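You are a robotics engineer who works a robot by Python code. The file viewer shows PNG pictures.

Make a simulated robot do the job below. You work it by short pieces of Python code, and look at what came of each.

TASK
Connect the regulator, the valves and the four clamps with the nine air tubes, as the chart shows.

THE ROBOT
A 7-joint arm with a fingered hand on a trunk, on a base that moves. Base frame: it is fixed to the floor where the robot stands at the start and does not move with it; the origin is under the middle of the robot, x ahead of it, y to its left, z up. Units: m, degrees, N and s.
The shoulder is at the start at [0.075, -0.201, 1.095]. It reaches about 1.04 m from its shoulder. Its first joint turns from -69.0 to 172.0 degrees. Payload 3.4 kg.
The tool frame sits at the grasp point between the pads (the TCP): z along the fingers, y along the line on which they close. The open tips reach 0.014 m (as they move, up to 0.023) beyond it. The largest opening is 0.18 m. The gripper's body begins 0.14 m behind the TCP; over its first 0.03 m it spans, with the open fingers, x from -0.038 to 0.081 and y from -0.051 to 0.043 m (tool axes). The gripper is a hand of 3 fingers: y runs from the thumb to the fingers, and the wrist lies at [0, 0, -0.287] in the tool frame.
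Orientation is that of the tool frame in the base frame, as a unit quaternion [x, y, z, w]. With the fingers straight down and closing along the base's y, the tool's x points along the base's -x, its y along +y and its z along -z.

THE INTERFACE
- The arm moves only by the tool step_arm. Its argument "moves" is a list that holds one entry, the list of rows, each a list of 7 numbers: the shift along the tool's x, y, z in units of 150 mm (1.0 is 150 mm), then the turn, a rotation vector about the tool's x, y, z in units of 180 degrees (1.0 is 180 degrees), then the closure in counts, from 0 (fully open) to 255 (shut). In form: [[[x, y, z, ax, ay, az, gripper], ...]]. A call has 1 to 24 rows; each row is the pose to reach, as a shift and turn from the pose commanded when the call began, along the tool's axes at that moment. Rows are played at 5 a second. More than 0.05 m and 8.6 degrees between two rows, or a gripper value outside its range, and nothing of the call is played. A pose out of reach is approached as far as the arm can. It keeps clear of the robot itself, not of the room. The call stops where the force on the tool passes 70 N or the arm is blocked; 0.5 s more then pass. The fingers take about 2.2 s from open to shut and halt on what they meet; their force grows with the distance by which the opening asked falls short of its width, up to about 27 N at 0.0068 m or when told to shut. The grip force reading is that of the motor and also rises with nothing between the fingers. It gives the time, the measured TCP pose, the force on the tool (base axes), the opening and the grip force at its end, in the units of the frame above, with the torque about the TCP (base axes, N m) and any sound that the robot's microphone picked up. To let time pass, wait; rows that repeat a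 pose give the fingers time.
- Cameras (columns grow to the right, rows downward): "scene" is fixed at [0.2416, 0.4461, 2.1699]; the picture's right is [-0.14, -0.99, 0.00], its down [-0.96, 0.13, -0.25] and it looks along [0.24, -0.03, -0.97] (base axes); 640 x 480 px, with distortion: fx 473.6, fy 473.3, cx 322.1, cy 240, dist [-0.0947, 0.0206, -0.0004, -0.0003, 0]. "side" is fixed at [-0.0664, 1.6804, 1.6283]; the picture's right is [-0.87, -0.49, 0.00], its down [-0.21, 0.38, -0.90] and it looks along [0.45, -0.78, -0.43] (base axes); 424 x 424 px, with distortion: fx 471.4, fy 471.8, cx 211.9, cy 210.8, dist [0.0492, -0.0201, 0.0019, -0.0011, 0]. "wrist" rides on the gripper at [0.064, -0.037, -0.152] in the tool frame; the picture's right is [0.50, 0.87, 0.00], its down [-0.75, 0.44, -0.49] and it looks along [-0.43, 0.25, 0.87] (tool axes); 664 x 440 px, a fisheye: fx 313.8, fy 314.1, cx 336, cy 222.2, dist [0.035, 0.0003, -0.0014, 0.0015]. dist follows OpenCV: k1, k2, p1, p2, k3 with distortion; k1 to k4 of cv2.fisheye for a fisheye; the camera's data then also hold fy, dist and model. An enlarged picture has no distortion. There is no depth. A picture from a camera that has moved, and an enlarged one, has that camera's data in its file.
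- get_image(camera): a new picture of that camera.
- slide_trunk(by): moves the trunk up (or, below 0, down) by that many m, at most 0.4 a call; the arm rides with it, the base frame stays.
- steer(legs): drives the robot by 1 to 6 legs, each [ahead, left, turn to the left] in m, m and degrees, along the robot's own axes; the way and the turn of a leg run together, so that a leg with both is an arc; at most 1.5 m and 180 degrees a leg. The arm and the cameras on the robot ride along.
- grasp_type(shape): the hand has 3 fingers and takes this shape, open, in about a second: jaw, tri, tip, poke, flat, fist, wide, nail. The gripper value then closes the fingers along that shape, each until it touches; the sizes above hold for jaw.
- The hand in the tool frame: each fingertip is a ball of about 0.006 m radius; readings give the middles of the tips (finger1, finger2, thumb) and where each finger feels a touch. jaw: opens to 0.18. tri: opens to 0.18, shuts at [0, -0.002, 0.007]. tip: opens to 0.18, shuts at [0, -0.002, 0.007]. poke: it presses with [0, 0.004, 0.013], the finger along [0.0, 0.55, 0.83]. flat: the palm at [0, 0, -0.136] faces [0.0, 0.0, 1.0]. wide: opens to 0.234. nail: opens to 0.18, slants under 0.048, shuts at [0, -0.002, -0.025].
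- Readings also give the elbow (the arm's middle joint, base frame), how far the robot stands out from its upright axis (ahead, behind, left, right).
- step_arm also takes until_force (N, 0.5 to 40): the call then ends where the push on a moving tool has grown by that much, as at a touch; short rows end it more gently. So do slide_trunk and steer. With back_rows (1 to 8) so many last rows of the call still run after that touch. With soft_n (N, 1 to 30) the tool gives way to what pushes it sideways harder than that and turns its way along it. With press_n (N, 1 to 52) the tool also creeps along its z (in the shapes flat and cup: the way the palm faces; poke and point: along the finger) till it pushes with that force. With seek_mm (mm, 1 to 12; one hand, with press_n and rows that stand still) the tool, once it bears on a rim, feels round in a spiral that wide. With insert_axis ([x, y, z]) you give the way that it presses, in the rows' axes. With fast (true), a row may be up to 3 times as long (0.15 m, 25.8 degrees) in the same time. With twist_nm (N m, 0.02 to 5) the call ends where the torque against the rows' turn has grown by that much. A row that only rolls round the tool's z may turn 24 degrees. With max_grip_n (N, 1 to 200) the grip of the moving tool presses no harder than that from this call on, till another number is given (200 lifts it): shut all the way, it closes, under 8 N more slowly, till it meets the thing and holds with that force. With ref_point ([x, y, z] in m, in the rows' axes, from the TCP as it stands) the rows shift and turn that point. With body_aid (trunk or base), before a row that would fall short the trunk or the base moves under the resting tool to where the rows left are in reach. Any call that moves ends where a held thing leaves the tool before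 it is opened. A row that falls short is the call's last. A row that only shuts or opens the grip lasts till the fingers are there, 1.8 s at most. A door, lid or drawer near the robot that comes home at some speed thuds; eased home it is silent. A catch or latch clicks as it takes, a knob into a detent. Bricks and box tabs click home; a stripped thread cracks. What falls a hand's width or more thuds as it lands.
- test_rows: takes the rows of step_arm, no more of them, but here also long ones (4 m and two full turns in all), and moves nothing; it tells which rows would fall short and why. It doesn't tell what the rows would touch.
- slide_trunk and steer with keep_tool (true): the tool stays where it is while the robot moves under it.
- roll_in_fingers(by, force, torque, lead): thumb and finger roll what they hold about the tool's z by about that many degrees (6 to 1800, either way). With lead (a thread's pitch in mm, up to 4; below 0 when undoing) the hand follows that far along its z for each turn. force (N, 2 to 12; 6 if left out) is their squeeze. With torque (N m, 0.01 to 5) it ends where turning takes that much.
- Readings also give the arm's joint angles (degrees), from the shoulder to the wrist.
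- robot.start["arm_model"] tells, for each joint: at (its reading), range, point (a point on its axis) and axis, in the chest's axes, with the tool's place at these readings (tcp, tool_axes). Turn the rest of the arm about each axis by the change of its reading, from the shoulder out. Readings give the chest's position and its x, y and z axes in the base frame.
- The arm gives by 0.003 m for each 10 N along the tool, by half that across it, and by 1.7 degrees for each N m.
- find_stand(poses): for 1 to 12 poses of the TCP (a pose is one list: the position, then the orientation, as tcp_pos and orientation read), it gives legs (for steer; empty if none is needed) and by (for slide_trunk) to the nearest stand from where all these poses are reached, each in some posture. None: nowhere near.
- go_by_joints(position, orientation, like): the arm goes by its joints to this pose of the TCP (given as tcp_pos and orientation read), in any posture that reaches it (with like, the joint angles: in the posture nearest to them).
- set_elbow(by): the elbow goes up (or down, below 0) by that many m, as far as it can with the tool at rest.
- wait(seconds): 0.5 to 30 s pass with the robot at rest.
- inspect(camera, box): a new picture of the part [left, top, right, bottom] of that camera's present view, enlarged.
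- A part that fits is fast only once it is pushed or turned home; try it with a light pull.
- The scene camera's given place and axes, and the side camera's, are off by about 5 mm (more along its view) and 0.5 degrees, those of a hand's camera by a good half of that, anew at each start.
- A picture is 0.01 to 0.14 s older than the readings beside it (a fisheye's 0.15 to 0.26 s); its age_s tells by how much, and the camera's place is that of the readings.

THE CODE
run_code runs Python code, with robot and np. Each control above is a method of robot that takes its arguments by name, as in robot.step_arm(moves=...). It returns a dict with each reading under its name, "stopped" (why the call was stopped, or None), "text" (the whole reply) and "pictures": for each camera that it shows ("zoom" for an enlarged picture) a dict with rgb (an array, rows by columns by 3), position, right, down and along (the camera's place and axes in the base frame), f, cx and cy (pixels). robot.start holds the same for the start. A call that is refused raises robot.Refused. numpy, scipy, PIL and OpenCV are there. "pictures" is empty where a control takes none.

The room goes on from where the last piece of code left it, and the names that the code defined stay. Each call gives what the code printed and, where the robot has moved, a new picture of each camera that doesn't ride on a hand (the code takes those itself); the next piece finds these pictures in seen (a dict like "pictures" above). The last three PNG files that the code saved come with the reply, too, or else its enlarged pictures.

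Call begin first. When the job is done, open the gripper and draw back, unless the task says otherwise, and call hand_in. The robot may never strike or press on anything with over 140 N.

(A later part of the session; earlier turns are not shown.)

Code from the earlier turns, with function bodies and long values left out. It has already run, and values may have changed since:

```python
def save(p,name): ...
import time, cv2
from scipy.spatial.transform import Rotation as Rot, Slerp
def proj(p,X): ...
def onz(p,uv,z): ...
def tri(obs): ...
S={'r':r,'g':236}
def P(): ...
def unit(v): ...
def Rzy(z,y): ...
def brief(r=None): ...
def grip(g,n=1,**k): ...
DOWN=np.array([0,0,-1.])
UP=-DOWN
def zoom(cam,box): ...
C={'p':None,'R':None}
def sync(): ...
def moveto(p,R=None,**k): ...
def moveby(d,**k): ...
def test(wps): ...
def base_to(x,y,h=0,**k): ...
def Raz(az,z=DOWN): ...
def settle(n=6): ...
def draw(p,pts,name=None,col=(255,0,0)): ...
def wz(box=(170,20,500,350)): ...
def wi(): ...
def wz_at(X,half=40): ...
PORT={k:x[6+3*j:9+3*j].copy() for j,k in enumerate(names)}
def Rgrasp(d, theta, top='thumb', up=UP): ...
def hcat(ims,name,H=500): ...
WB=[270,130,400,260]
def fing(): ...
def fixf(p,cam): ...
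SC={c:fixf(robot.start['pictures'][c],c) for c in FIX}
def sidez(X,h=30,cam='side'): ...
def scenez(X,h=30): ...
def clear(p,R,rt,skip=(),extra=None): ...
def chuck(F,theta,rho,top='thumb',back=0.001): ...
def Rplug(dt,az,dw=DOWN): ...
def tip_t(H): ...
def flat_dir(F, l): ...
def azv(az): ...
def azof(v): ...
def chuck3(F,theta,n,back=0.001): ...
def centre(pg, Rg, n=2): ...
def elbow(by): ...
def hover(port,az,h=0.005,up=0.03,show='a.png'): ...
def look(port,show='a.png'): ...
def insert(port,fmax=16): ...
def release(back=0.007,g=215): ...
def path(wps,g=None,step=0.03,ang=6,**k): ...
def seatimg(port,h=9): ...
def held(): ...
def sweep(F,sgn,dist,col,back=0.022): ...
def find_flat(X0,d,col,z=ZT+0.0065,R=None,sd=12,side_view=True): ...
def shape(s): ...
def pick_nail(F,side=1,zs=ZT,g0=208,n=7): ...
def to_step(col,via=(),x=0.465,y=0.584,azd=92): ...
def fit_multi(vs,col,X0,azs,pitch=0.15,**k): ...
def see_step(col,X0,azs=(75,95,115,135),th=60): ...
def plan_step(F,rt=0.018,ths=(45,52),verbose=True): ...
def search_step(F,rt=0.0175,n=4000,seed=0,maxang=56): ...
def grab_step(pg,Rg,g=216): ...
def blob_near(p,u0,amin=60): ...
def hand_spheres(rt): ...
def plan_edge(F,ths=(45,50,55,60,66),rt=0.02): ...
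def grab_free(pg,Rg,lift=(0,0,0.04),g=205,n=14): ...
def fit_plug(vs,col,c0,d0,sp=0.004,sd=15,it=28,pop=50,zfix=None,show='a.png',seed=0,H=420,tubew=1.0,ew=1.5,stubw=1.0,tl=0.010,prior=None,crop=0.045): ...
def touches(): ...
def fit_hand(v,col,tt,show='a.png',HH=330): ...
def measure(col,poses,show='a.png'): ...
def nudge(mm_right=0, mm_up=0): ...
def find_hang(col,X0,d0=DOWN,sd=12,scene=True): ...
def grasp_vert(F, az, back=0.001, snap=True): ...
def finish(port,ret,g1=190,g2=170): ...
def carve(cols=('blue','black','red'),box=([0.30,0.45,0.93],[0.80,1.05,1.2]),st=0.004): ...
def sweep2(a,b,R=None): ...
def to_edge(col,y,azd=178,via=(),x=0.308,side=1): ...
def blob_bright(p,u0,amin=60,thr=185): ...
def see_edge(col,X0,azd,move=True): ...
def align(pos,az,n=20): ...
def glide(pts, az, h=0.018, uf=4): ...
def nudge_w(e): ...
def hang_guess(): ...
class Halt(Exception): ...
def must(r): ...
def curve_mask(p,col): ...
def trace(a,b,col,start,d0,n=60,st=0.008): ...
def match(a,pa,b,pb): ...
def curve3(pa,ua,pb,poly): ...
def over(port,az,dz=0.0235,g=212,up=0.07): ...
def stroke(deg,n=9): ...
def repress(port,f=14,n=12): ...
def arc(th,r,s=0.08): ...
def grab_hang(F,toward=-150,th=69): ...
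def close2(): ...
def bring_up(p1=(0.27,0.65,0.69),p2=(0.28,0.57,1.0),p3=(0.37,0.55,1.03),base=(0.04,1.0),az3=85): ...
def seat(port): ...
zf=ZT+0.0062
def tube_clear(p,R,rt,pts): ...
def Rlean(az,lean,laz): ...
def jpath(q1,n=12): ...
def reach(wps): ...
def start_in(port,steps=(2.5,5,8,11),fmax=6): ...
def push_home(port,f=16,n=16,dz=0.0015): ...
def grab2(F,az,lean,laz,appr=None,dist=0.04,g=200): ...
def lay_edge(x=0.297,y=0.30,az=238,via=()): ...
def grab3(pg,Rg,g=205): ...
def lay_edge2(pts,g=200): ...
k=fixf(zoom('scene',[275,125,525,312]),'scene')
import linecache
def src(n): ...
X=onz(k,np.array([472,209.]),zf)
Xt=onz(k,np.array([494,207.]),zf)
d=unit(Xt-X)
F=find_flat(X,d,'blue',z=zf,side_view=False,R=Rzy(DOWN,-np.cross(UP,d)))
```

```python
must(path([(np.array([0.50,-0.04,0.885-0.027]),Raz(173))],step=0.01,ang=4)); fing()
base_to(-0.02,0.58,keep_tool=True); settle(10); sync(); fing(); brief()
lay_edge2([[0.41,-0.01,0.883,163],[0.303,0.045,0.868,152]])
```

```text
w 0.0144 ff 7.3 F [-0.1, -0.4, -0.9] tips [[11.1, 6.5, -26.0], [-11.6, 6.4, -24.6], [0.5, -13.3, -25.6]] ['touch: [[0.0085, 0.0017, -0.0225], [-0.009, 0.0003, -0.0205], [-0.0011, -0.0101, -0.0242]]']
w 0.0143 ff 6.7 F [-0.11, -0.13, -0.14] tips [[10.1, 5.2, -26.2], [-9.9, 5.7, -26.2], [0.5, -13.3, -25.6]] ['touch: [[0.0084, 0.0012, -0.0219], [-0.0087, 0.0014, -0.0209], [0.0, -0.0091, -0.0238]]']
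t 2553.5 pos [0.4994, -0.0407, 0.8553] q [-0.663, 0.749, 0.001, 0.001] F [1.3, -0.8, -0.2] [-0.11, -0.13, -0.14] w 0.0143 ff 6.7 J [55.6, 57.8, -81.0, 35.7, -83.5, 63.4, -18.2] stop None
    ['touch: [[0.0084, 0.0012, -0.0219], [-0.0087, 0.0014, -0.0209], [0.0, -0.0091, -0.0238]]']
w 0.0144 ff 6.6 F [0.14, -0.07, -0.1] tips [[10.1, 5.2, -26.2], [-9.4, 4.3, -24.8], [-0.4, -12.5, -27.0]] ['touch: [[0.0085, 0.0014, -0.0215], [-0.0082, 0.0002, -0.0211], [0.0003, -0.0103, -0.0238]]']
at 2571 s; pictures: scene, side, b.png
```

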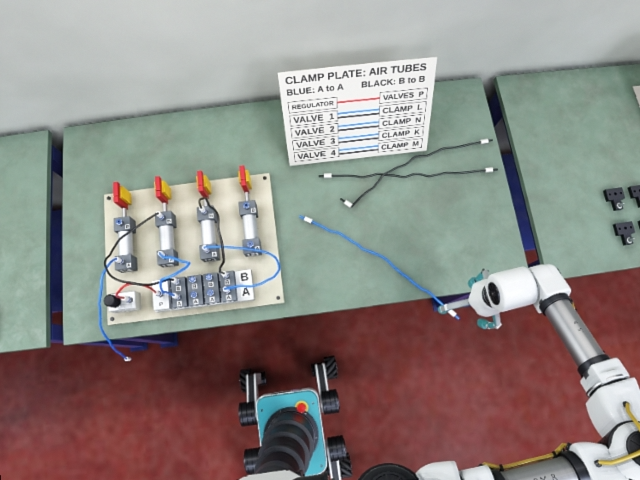

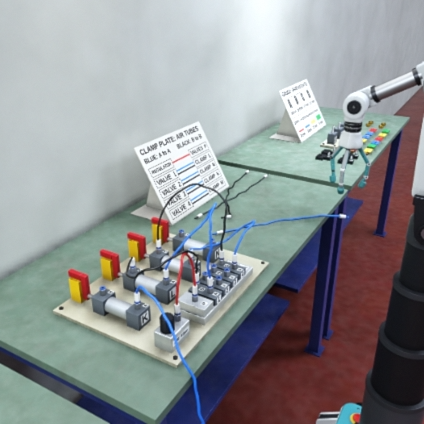

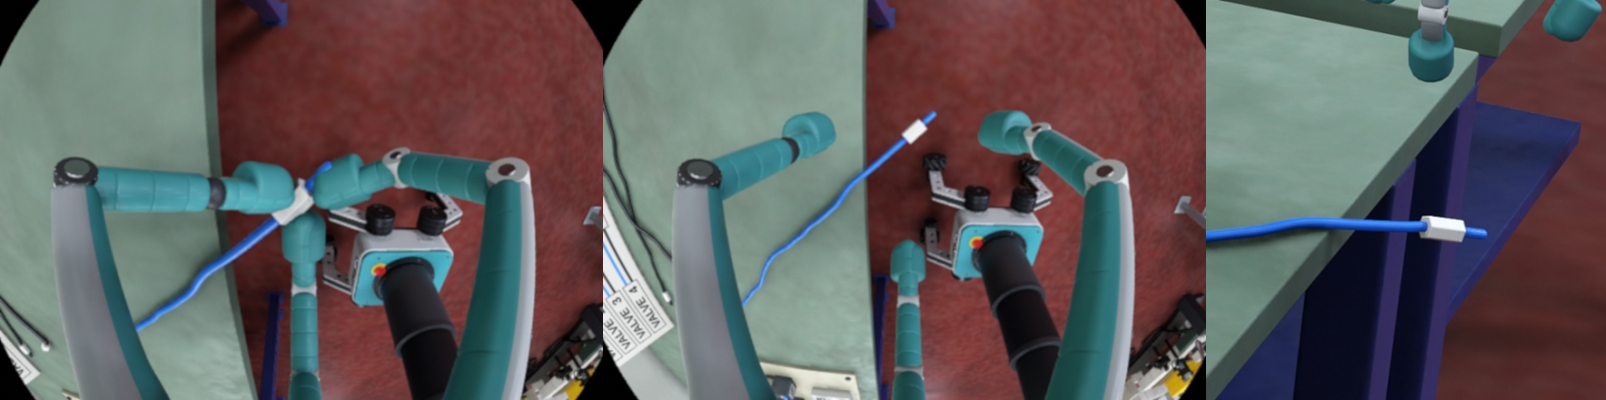

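```python
Xe,e=tri([(SC['side'],(342,216)),(wi(),((914-603)*1.1,130*1.1))]); print(Xe,e)
must(moveto(Xe+[0.025,0.01,0.10],Rgrasp(azv(-132),15),g=90,step=0.02,ang=6)); settle(); brief()
F=see_edge('blue',Xe,-130,move=False)
if F: rf=plan_edge(F); print('pitch',np.degrees(np.arcsin(F['d'][2])))
```

```text
[0.3058 0.0502 0.8432] [0.00025940964648896864, 0.00025940964648892673]
t 2575.4 pos [0.33, 0.0618, 0.9438] q [0.355, 0.926, -0.124, -0.048] F [0.6, 0.4, -0.1] [-0.11, -0.36, 0.12] w 0.1152 ff 0.1 J [48.1, 80.0, -72.2, 94.7, -107.8, 80.3, 149.8] stop None
[0.3029 0.052  0.8467] [0.0013164768852005626, 0.0013164768852007027]
{'c': array([0.3051, 0.0521, 0.843 ]), 'd': array([-0.7249, -0.6569, -0.2075]), 'a': array([ 0.1368, -0.4326,  0.8912]), 'b': array([-0.6752,  0.6176,  0.4034]), 's': 837} -137.8
flat at -24
45 [(-84, -0.0246), (-54, -0.0246), (-39, -0.0214), (-24, -0.016), (-9, -0.0104), (6, -0.0024), (36, 0.0155)]
50 [(-84, -0.0249), (-54, -0.0246), (-39, -0.0245), (-24, -0.0188), (-9, -0.0107), (6, -0.0055), (36, 0.0136)]
55 [(-84, -0.025), (-54, -0.0211), (-39, -0.024), (-24, -0.0185), (-9, -0.0124), (6, -0.0085), (36, 0.0114)]
60 [(-84, -0.0249), (-54, -0.0248), (-39, -0.0246), (-24, -0.0216), (-9, -0.0161), (6, -0.0103), (36, 0.0073)]
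66 [(-84, -0.0245), (-54, -0.0214), (-39, -0.0224), (-24, -0.0234), (-9, -0.0187), (6, -0.0105), (36, -0.0028)]
pitch -11.977942282619514
at 2575 s; pictures: scene, side, a.png
```

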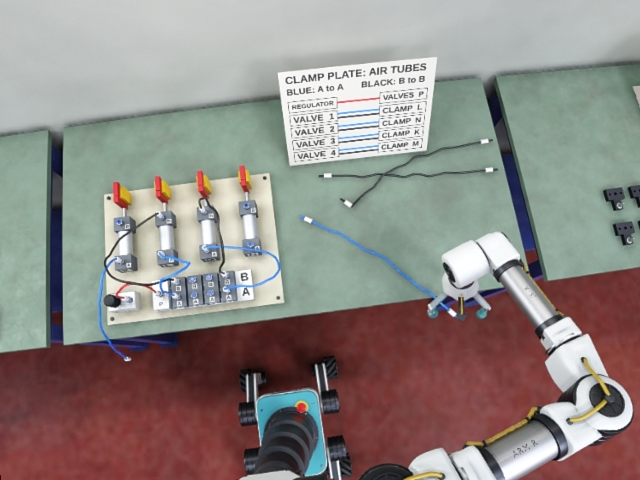

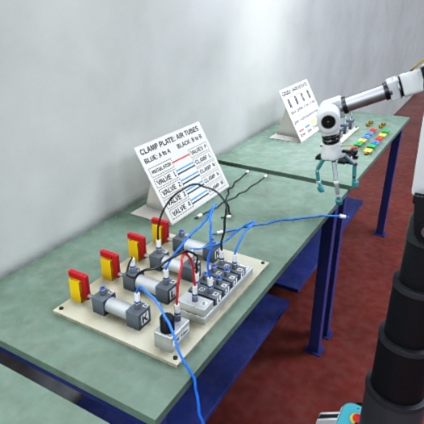

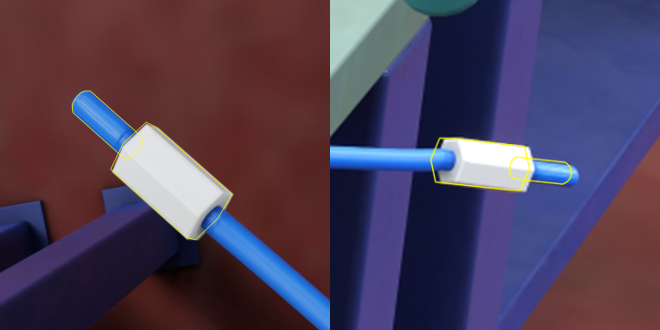

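```python
vs=[wz_at(F['c'],30),sidez(F['c'],10)]
F=fit_plug(vs,'blue',F['c'],azv(-134)+[0,0,-0.22],sp=0.001,sd=3,tubew=1.0,stubw=3,H=480,tl=0.006,it=30); print(F,azof(F['d']))
rf=plan_edge(F,ths=(42,45,50))
ims=[]
for p in vs:
    im=np.ascontiguousarray(p['rgb'].astype('uint8')).copy(); d=F['d']; up=unit(UP-d*d[2])
    for rho in range(-90,91,30):
        X=F['c']-0.011*d+0.0068*Rot.from_rotvec(d*np.radians(rho)).apply(up); u=proj(p,X)
        cv2.circle(im,(int(u[0]),int(u[1])),2,(255,0,0),-1); cv2.putText(im,str(rho),(int(u[0])+3,int(u[1])),0,0.35,(255,0,0),1)
    ims.append(im)
hcat(ims,'b.png',600)
```

```text
{'c': array([0.3051, 0.0521, 0.843 ]), 'd': array([-0.725 , -0.6561, -0.2093]), 'a': array([ 0.1346, -0.433 ,  0.8913]), 'b': array([-0.6754,  0.618 ,  0.4023]), 's': 1214} -137.9
flat at -24
42 [(-84, -0.0246), (-54, -0.0235), (-39, -0.0194), (-24, -0.014), (-9, -0.0101), (6, -0.0005), (36, 0.0168)]
45 [(-84, -0.0249), (-54, -0.0248), (-39, -0.0212), (-24, -0.0158), (-9, -0.0104), (6, -0.0023), (36, 0.0156)]
50 [(-84, -0.0248), (-54, -0.0248), (-39, -0.0243), (-24, -0.0188), (-9, -0.0106), (6, -0.0053), (36, 0.0137)]
at 2575 s; pictures: a.png, b.png
```

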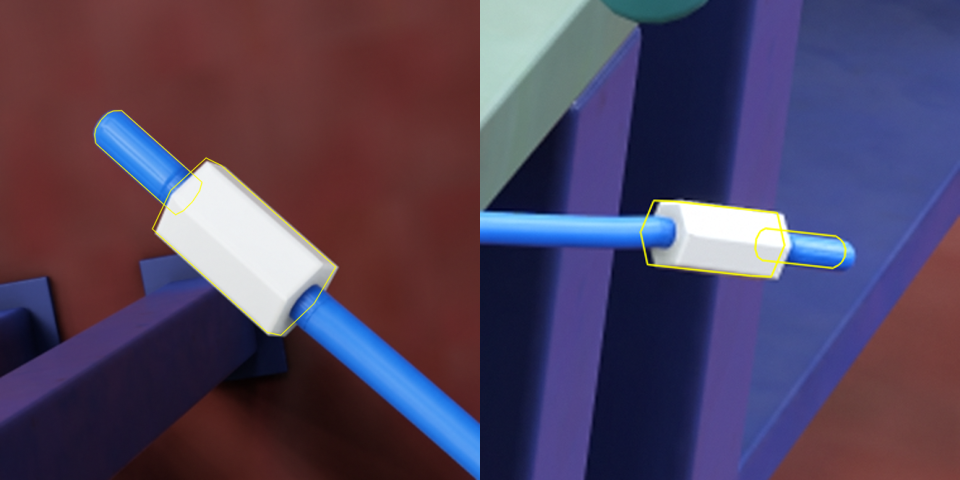

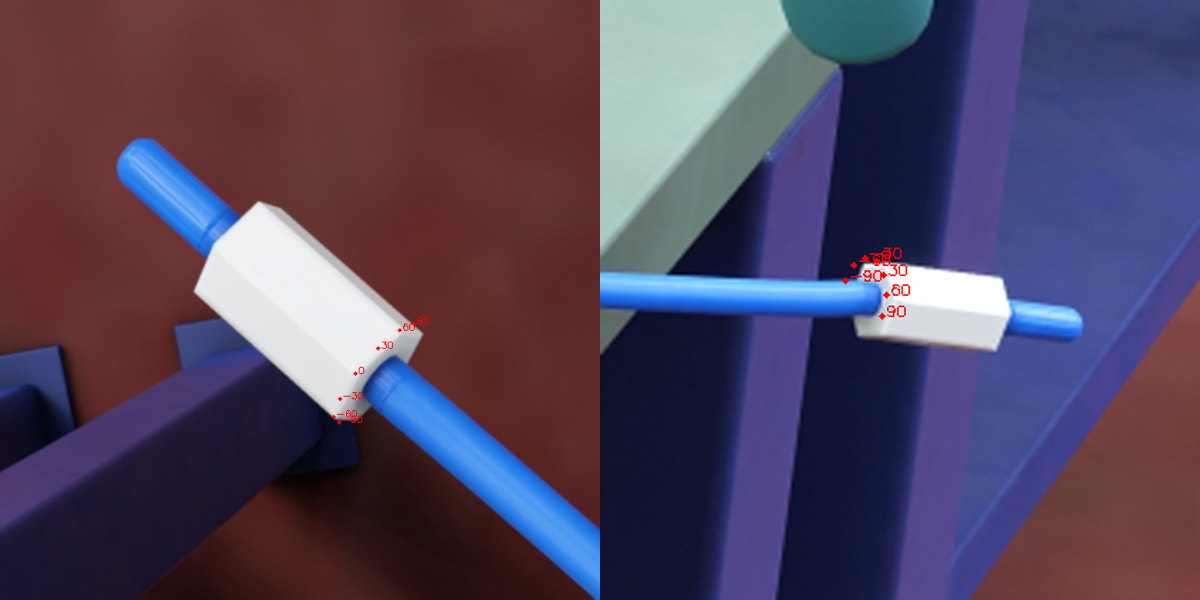

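```python
must(moveto([0.33,0.07,1.0],Raz(70),step=0.02,ang=6))
base_to(-0.03,0.72,keep_tool=True); settle(10); sync(); brief()
F['c']=F['c']+0.0005*F['d']
for th in (40,42,45):
    print(th,[(rho,clear(*chuck(F,th,rho),0.02)[0]) for rho in (9,12,15,18,21)])
pg,Rg=chuck(F,42,15); print(pg,Rg[:,2],azof(Rg[:,1]),test([(pg-0.055*Rg[:,2],Rg),(pg,Rg)]).split('\n')[0][:200])
print([clear(pg-t*Rg[:,2],Rg,0.023)[0] for t in (0.05,0.04,0.03,0.02,0.01)])
```

```text
t 2581.2 pos [0.3283, 0.0711, 0.9994] q [0.176, 0.984, -0.003, -0.001] F [-1.1, -0.3, 0.9] [0.18, -0.11, -0.09] w 0.1152 ff 0.1 J [45.4, 93.4, -70.0, 79.4, -83.3, 66.3, 95.3] stop None
40 [(9, 0.0029), (12, 0.0049), (15, 0.0069), (18, 0.0089), (21, 0.0107)]
42 [(9, 0.0017), (12, 0.0037), (15, 0.0057), (18, 0.0077), (21, 0.0097)]
45 [(9, -0.0001), (12, 0.0019), (15, 0.0039), (18, 0.0059), (21, 0.0079)]
[0.3072 0.0558 0.849 ] [-0.2447 -0.4808 -0.842 ] 30.8 every row is in reach
[0.0322, 0.0265, 0.021, 0.0156, 0.0097]
at 2581 s; pictures: scene, side
```

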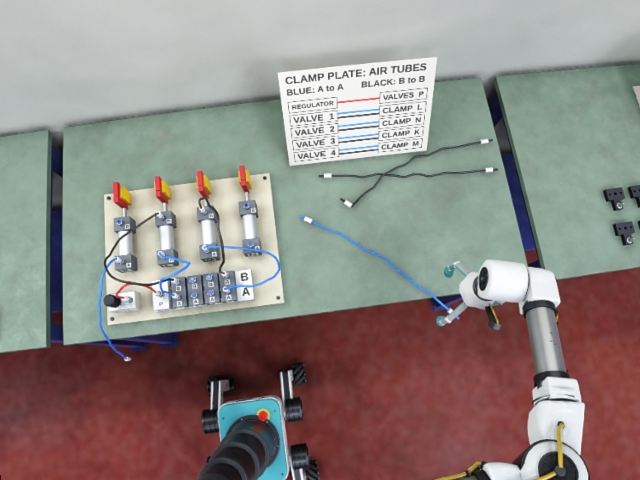

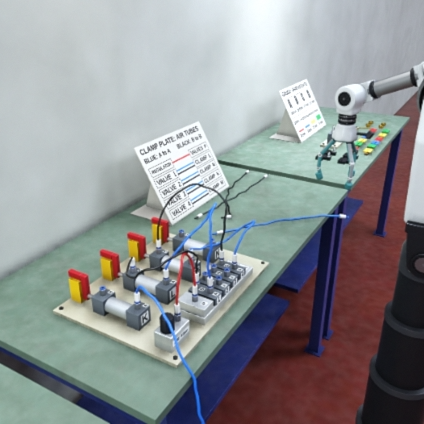

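```python
grip(200,2)
pg,Rg=chuck(F,45,15); grab3(pg,Rg,g=208); fing()
```

```text
off [-0.7426 -0.1387  0.8655]
t 2593.4 pos [0.3067, 0.0558, 0.8497] q [0.44, 0.846, -0.301, -0.008] F [0.9, 0.2, 0.3] [0.04, -0.39, 0.15] w 0.03 ff 0.0 J [40.9, 69.1, -72.3, 71.8, -127.8, 79.3, 158.7] stop None
w 0.03 ff 0.0 F [0.04, -0.39, 0.15] tips [[17.7, 9.6, 7.2], [-18.2, 11.2, 8.0], [0.0, -20.9, 7.1]] []
at 2593 s; pictures: scene, side, b.png
```

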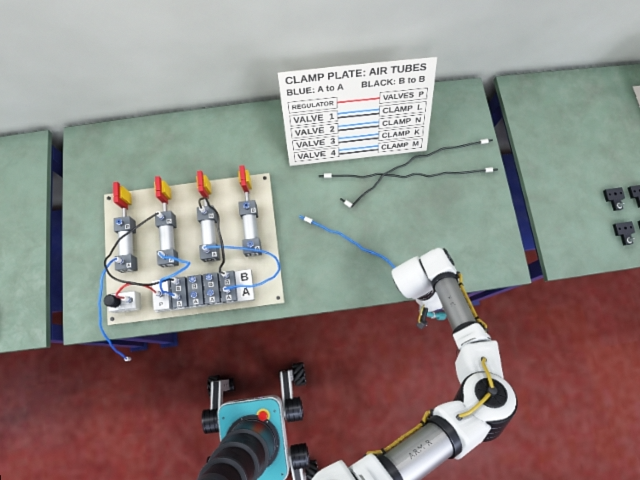

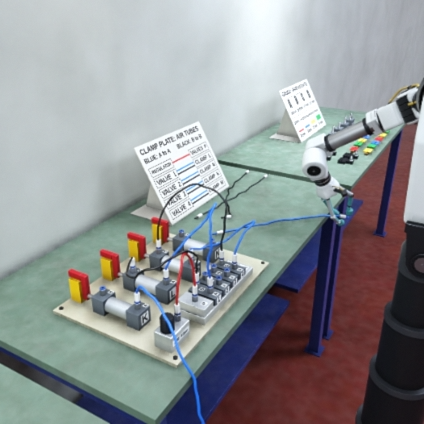

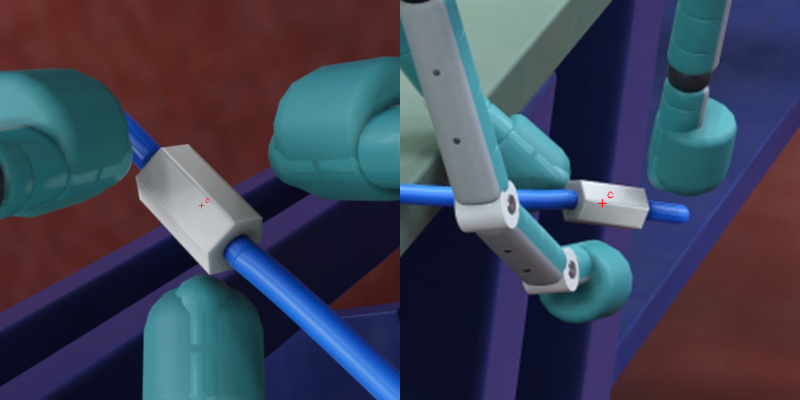

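```python
ok=close2(); print(ok)
if ok:
    R0=C['R'].copy(); p0=C['p'].copy()
    wps=[(p0+[0,0,0.04],R0),(np.array([0.34,0.10,1.02]),Raz(45))]
    reach(wps); must(path(wps[:1],step=0.008,until_force=3)); must(path(wps[1:],step=0.014,ang=4)); settle(); fing(); brief()
    hcat([wi(),wz(WB),fixf(zoom('side',[150,80,424,354]),'side')],'b.png',420)
```

```text
w 0.0136 ff 6.5 F [0.03, 0.04, -0.18] tips [[10.1, 5.4, 6.8], [-10.8, 5.8, 7.0], [-0.6, -8.5, 6.1]] ['touch: [[0.006, 0.0036, 0.0071], [-0.0062, 0.0045, 0.0062], [0.001, -0.0055, 0.0083]]']
w 0.0127 ff 12.9 F [-0.05, 0.08, 0.0] tips [[9.3, 6.0, 7.0], [-9.8, 5.8, 5.2], [-0.1, -7.0, 4.6]] ['touch: [[0.0055, 0.0052, 0.0061], [-0.0077, 0.0051, 0.0061], [0.0008, -0.0049, 0.0072]]']
True
w 0.0103 ff 12.6 F [-0.24, 0.15, -0.32] tips [[7.9, 5.9, 6.4], [-8.3, 6.8, 6.0], [0.0, -7.7, 5.1]] ['touch: [[0.0052, 0.0036, 0.0054], [-0.0057, 0.0061, 0.0057], [-0.0003, -0.0051, 0.0082]]']
t 2602.2 pos [0.3388, 0.0993, 1.0218] q [0.38, 0.925, 0.003, 0.0] F [-0.6, 0.1, 0.3] [-0.24, 0.15, -0.32] w 0.0103 ff 12.6 J [42.6, 93.7, -63.9, 83.4, -84.6, 69.1, 124.0] stop None
    ['touch: [[0.0052, 0.0036, 0.0054], [-0.0057, 0.0061, 0.0057], [-0.0003, -0.0051, 0.0082]]']
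at 2603 s; pictures: scene, side, a.png, b.png
```

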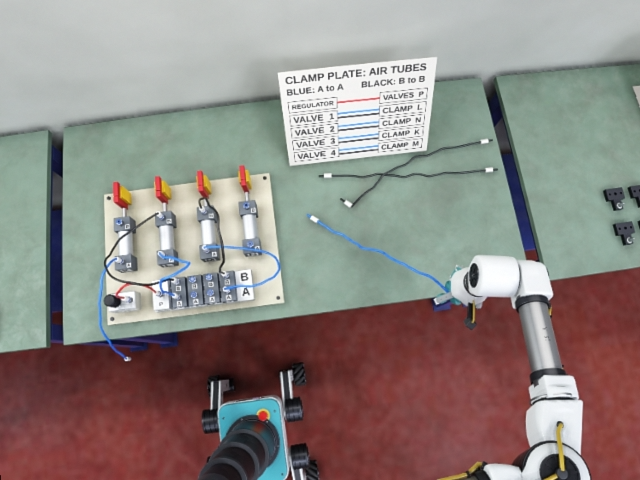

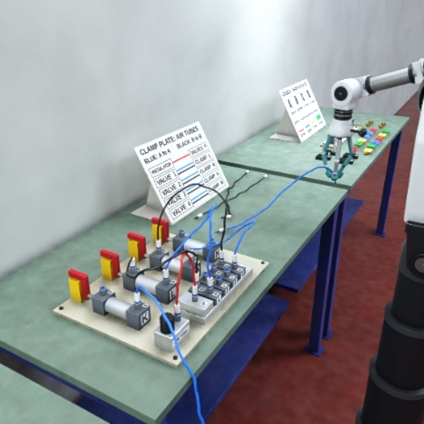

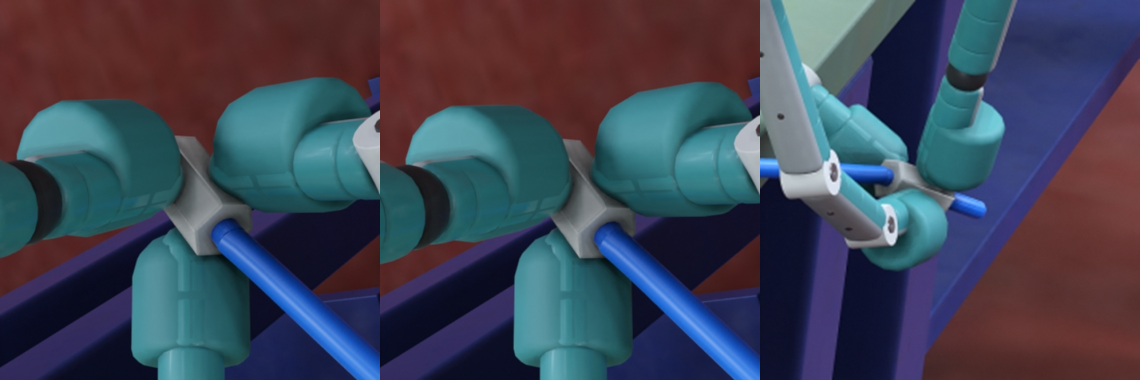

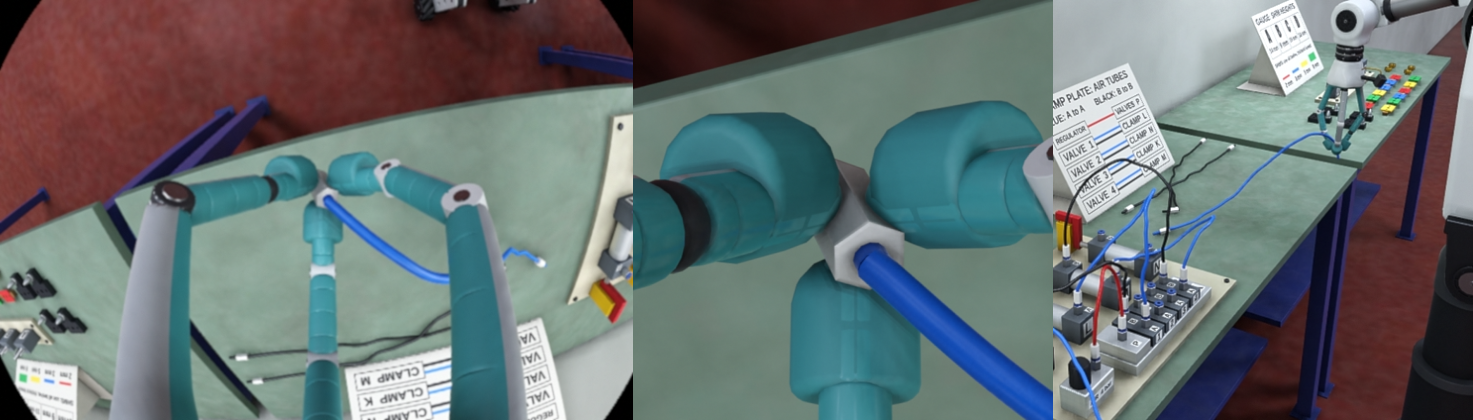

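```python
wps=[(np.array([0.38,0.17,1.18]),Raz(65)),(np.array([0.38,0.2,1.29]),Raz(95)),(np.array([0.37,0.22,1.29]),Raz(130)),(np.array([0.37,0.26,1.25]),Raz(170)),(np.array([0.40,0.36,1.06]),Raz(170))]
reach(wps); must(path(wps,step=0.016,ang=4)); settle(); fing(); brief()
base_to(0.0,0.85,keep_tool=True); settle(10); sync(); brief(); print(S['r']['elbow'])
H=measure('blue',[(np.array([0.42,0.40,1.03]),140),(np.array([0.42,0.40,1.03]),215)])
```

```text
w 0.0124 ff 13.5 F [0.6, -0.1, -0.33] tips [[8.0, 5.1, 6.2], [-10.2, 5.5, 5.7], [-0.5, -7.8, 5.8]] ['touch: [[0.0052, 0.0025, 0.0052], [-0.0067, 0.004, 0.0056], [-0.0005, -0.005, 0.0055]]']
t 2619.0 pos [0.3985, 0.3599, 1.0609] q [-0.642, 0.767, 0.002, 0.001] F [0.4, -0.5, -0.3] [0.6, -0.1, -0.33] w 0.0124 ff 13.5 J [48.1, 73.1, -52.4, 106.8, -101.7, 90.3, 39.8] stop None
    ['touch: [[0.0052, 0.0025, 0.0052], [-0.0067, 0.004, 0.0056], [-0.0005, -0.005, 0.0055]]']
t 2623.8 pos [0.3962, 0.3586, 1.0608] q [-0.642, 0.766, 0.001, 0.001] F [-0.6, 0.5, -1.6] [0.37, -0.24, -0.18] w 0.0113 ff 13.3 J [41.6, 88.2, -52.2, 98.9, -93.1, 79.7, 20.6] stop None
    ['touch: [[0.0051, 0.0031, 0.0056], [-0.0065, 0.0035, 0.006], [-0.0003, -0.005, 0.0068]]']
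[0.058, 0.2694, 1.4163]
c [-0.9701  0.546   9.4504] d [-0.0373 -0.2     0.9791] tilt 12 tip [-1.9765 -4.853  35.886 ] contacts [-0.5333  0.5333  6.2667]
w 0.0111 ff 13.3 F [0.3, 0.19, -0.1] tips [[7.9, 3.9, 6.5], [-9.1, 5.0, 6.3], [-0.7, -8.9, 6.5]] ['touch: [[0.0049, 0.0035, 0.0056], [-0.0069, 0.0039, 0.0062], [-0.0002, -0.0059, 0.0066]]']
at 2631 s; pictures: scene, side, a.png
```

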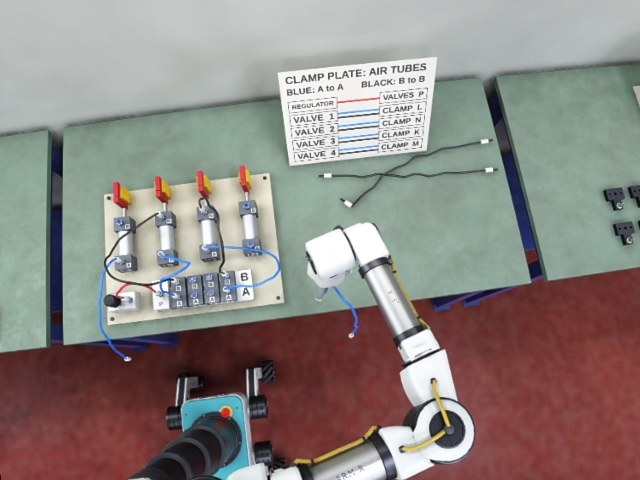

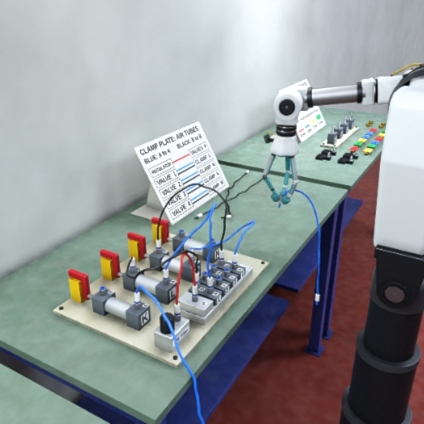

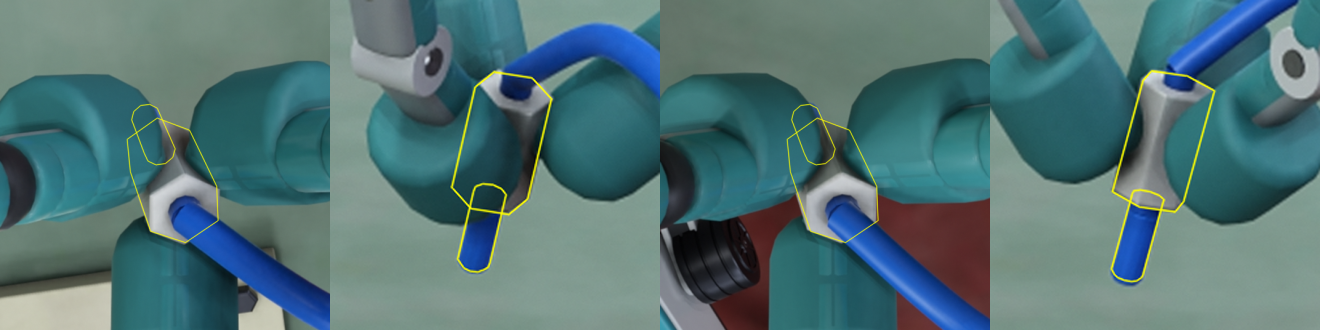

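```python
Ri=Rplug(H['d'],200); pA=PORT['NA']-Ri@tip_t(H)
reach([(np.array([0.5,0.43,1.02]),Ri),(pA+[0.01,-0.1,0.02],Ri),(pA-[0,0,0.02],Ri)])
must(glide([[0.48,0.42,0.975],[0.57,0.46,0.955]],200,uf=3)); settle(); fing(); brief()
hcat([draw(wi(),{'NA':PORT['NA']}),draw(sidez(PORT['NA']+[-0.03,0,0.05],55),{'NA':PORT['NA']})],'b.png',560)
```

```text
w 0.0111 ff 13.4 F [-0.26, -0.02, -0.01] tips [[7.9, 3.9, 6.5], [-9.1, 5.0, 6.3], [-0.7, -8.9, 6.5]] ['touch: [[0.0052, 0.0023, 0.0062], [-0.0059, 0.0036, 0.0061], [0.0002, -0.0061, 0.0065]]']
t 2641.8 pos [0.5742, 0.4599, 0.9929] q [0.814, -0.571, -0.041, 0.094] F [0.4, -0.2, -0.1] [-0.26, -0.02, -0.01] w 0.0111 ff 13.4 J [59.8, 45.4, -57.1, 61.7, -117.6, 99.8, -9.9] stop None
    ['touch: [[0.0052, 0.0023, 0.0062], [-0.0059, 0.0036, 0.0061], [0.0002, -0.0061, 0.0065]]']
at 2642 s; pictures: scene, side, b.png
```

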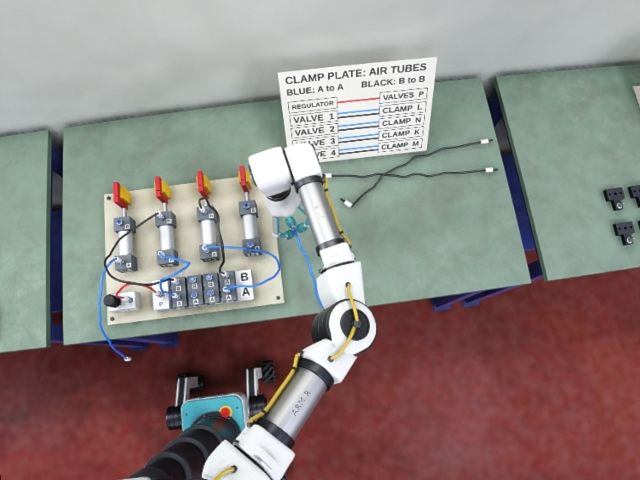

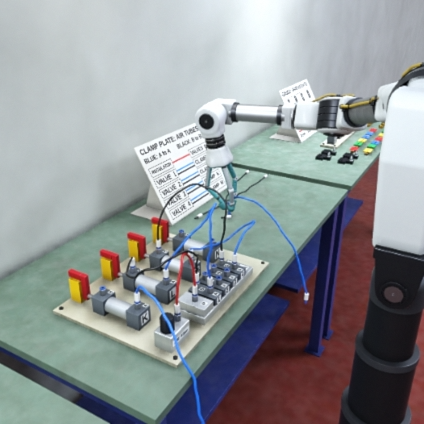

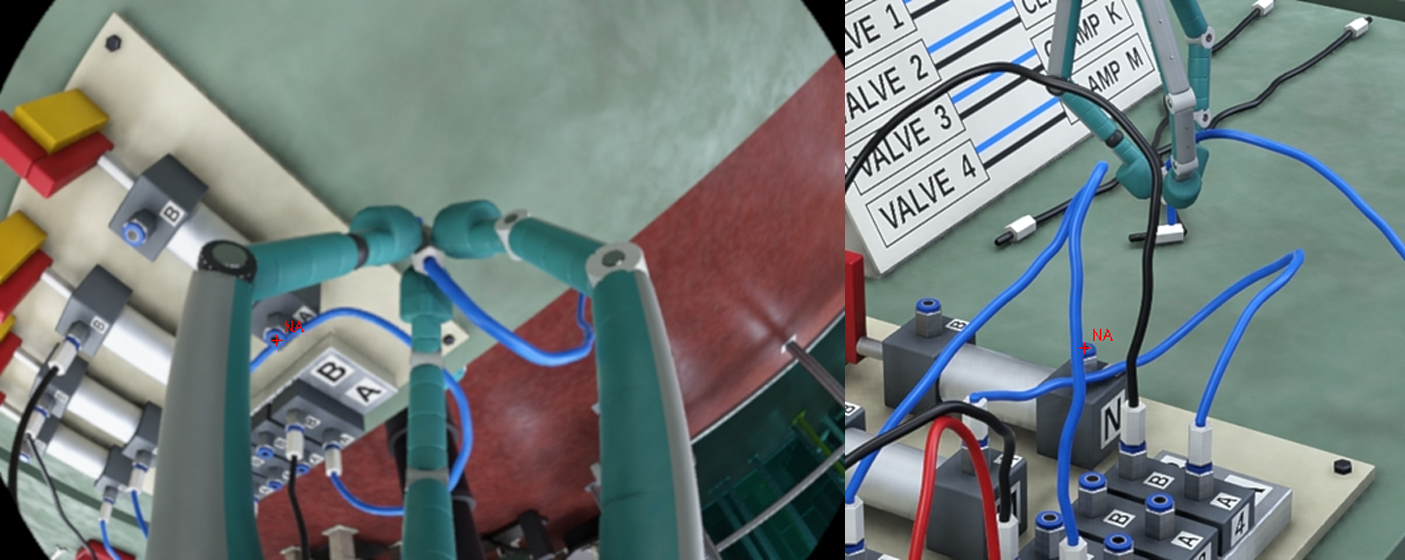

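```python
w=wi(); s=sidez(PORT['NA']+[-0.03,0,0.05],55)
k1=440/560; k2=s['rgb'].shape[0]/560
poly=np.array([(980,400),(1030,393),(1060,383),(1100,372),(1150,355),(1190,322),(1230,288),(1270,268),(1295,257),(1290,275),(1255,305),(1230,355),(1205,415)],float); poly[:,0]-=845; poly*=k2
ua=np.array([(256,366),(300,328),(345,312),(400,332),(450,377),(465,430),(430,500),(380,510)],float)*k1
o=curve3(w,ua,s,poly)
hcat([scenez([0.5,0.62,0.95],50)],'c.png',500)
```

```text
[201.1429 287.5714] [[0.557, 0.618, 0.923]] 0.0001
[235.7143 257.7143] [[0.55, 0.576, 0.913]] 0.0003
[271.0714 245.1429] [[0.537, 0.544, 0.913]] 0.0001
[314.2857 260.8571] [[0.513, 0.519, 0.939], [0.493, 0.532, 0.911]] 0.0004
[353.5714 296.2143] [[0.482, 0.51, 0.967], [0.473, 0.515, 0.958]] 0.0002
[365.3571 337.8571] [[0.455, 0.525, 0.987]] 0.0001
[337.8571 392.8571] [[0.44, 0.574, 1.011], [0.433, 0.578, 1.008]] 0.0001
[298.5714 400.7143] [[0.454, 0.607, 1.008], [0.438, 0.622, 0.998]] 0.0002
at 2645 s; pictures: c.png
```

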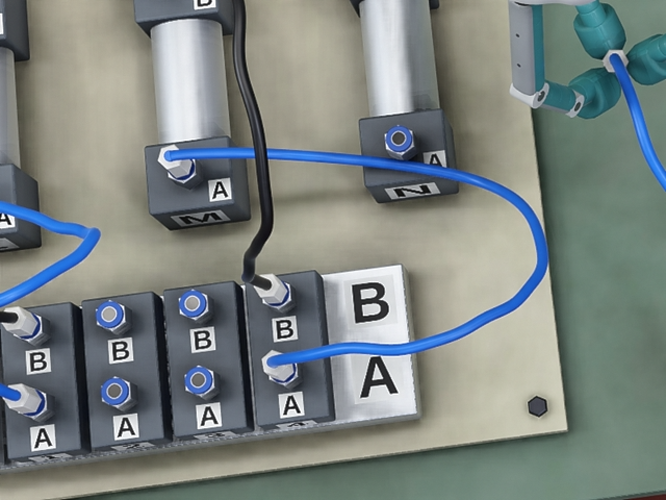

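```python
must(glide([[0.575,0.53,0.95],[*PORT['NA'][:2],0.946]],200,uf=3)); settle(); fing()
a,b=hover('NA',200,up=0); print((P()-C['p'])*1000)
hcat([draw(wi(),{'NA':PORT['NA']}),draw(sidez(PORT['NA']+[-0.03,0,0.05],55),{'NA':PORT['NA']})],'b.png',500)
```

```text
w 0.0111 ff 13.0 F [-0.12, -0.29, -0.29] tips [[8.2, 3.8, 7.0], [-9.1, 5.0, 6.3], [-0.7, -8.9, 6.5]] ['touch: [[0.0045, 0.0032, 0.0059], [-0.0061, 0.0033, 0.0056], [-0.0002, -0.0061, 0.0068]]']
clear (0.0292, 'Na', 30)
seen 5 offset [ 0.8914 -1.232   1.6406] [0.5256 0.4186 1.5809]
w 0.0111 ff 12.9 F [-0.34, -0.53, 0.28] tips [[8.2, 3.8, 7.0], [-9.1, 5.0, 6.3], [-0.7, -8.9, 6.5]] ['touch: [[0.0047, 0.0032, 0.0058], [-0.0061, 0.0029, 0.0066], [-0.0001, -0.0068, 0.0064]]']
[-0.3744  0.7186 -0.4191]
at 2654 s; pictures: scene, side, a.png, b.png
```

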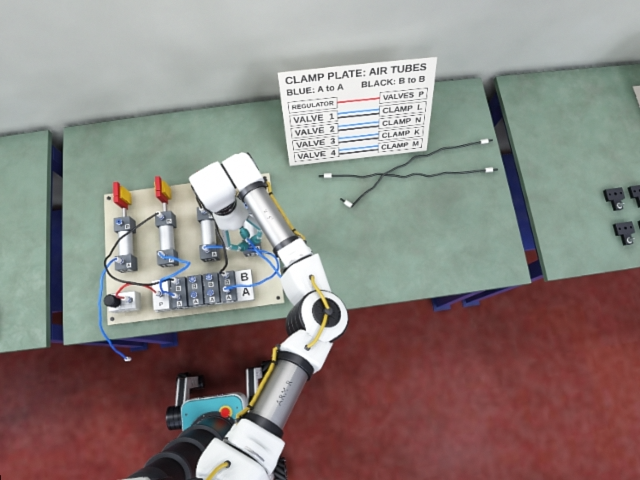

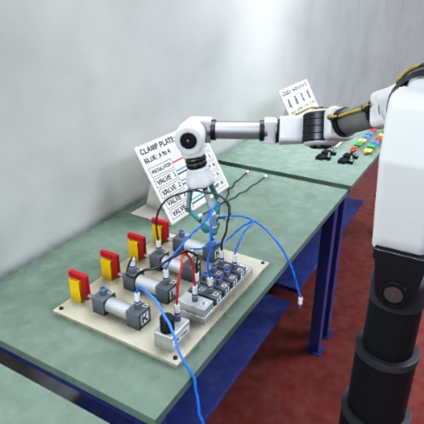

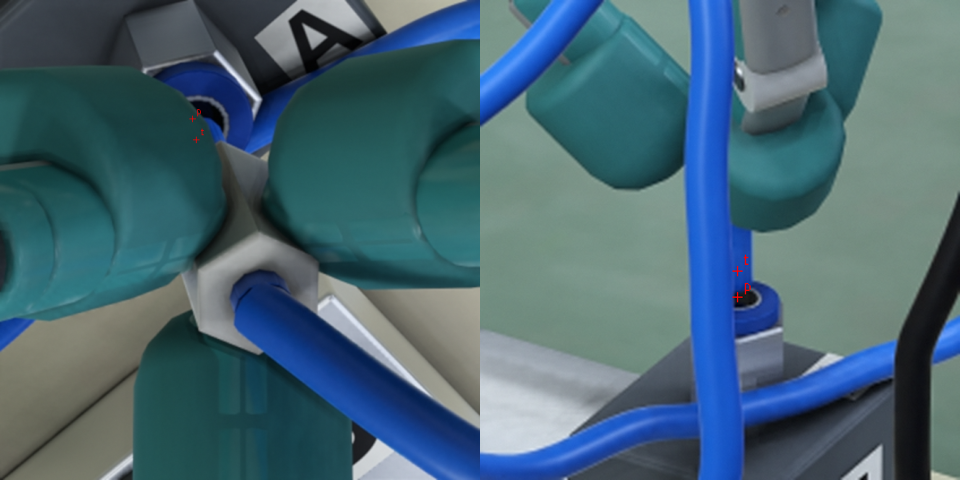

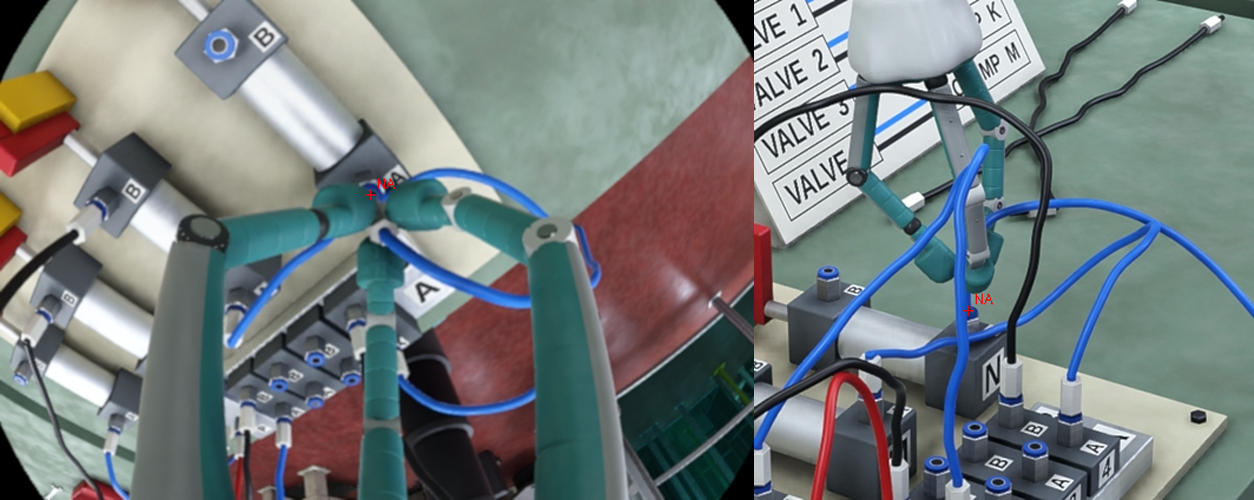

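```python
print(seat('NA'))
```

```text
(2.5, np.float64(3.2), [-0.6, -0.7, 2.4], 0.0112)
(5, np.float64(4.8), [-0.3, -0.6, 2.8], 0.0113)
(10, np.float64(6.9), [-0.6, -1.2, 7.0], 0.0114)
(15, np.float64(11.6), [-0.7, -1.0, 8.5], 0.0117)
(19, np.float64(15.3), [-1.6, -1.4, 10.5], 0.0118)
(21, np.float64(16.0), [-1.7, -1.4, 13.4], 0.0118)
(22.5, np.float64(16.3), [-2.0, -1.4, 15.5], 0.012)
(24, np.float64(16.7), [-0.5, -1.5, 16.2], 0.0132)
released at [0.0, -0.68, 6.68]
w 0.027 ff 0.1 F [-0.59, -0.25, 1.39] tips [[15.8, 10.2, 7.4], [-16.4, 10.5, 7.3], [-0.1, -18.4, 6.6]] []
True
at 2675 s; pictures: scene, side, a.png
```

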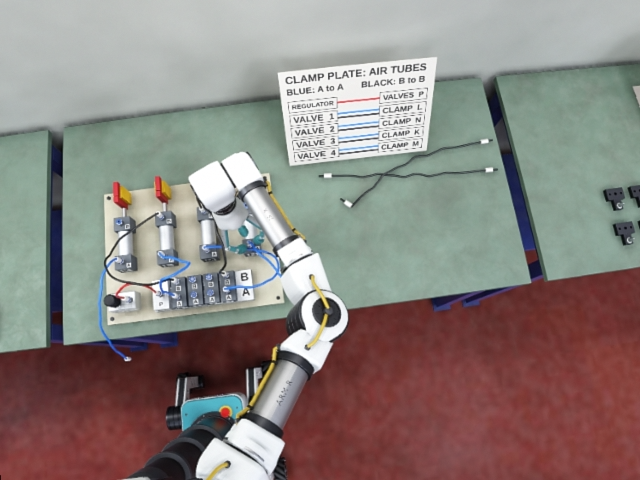

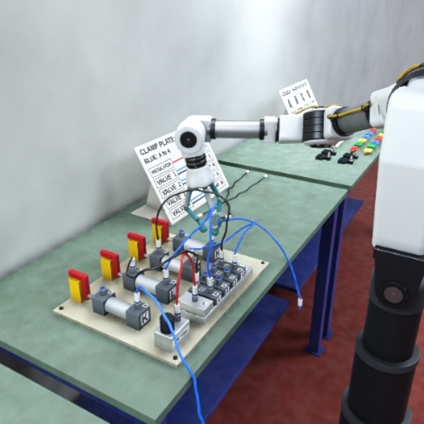

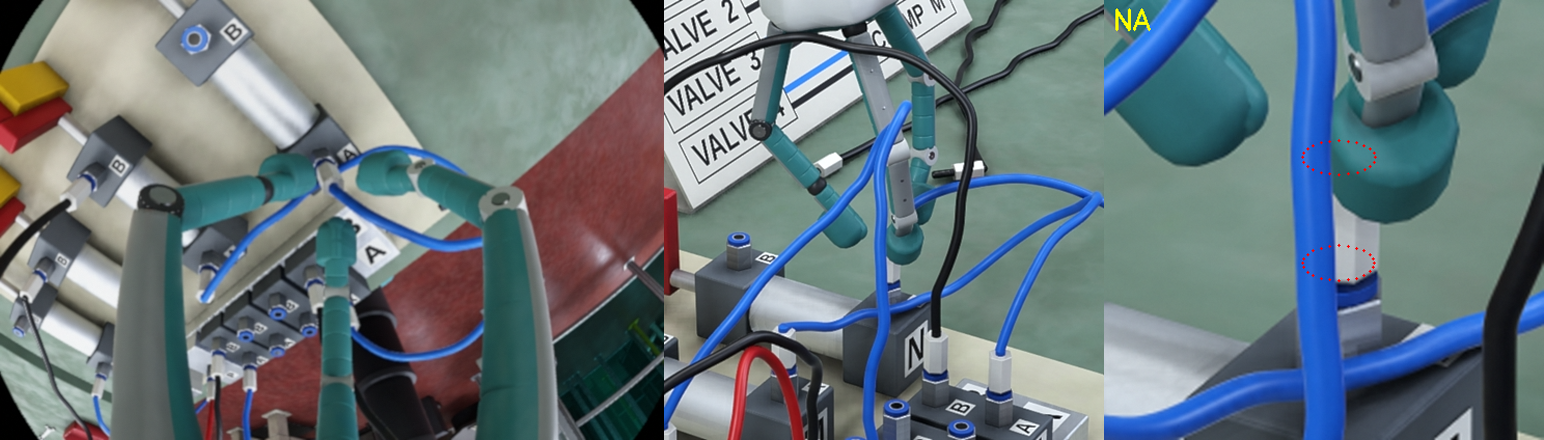

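```python
must(moveby([0,0,0.03],step=0.006,until_force=2.5))
must(moveby([0.02,-0.08,0.02],step=0.008,until_force=2.5))
must(moveby([0,-0.03,0.08],step=0.01,until_force=2.5)); settle()
hcat([wi(),sidez(PORT['NA']+[-0.08,0,0.03],80),seatimg('NA')],'a.png',440)
must(moveto([0.5,0.15,1.15],Raz(170),step=0.03))
base_to(0.06,0.40); settle(8); sync(); brief()
k=fixf(zoom('scene',[275,125,525,312]),'scene'); save(k,'c.png')
```

```text
t 2695.1 pos [0.5639, -0.3041, 1.1488] q [-0.643, 0.766, 0.0, 0.002] F [-0.2, 0.4, -0.8] [-0.01, 0.03, -0.18] w 0.0269 ff 0.1 J [69.9, 70.5, -52.0, 45.7, -108.2, 98.3, -18.4] stop None
at 2695 s; pictures: scene, side, a.png, c.png
```

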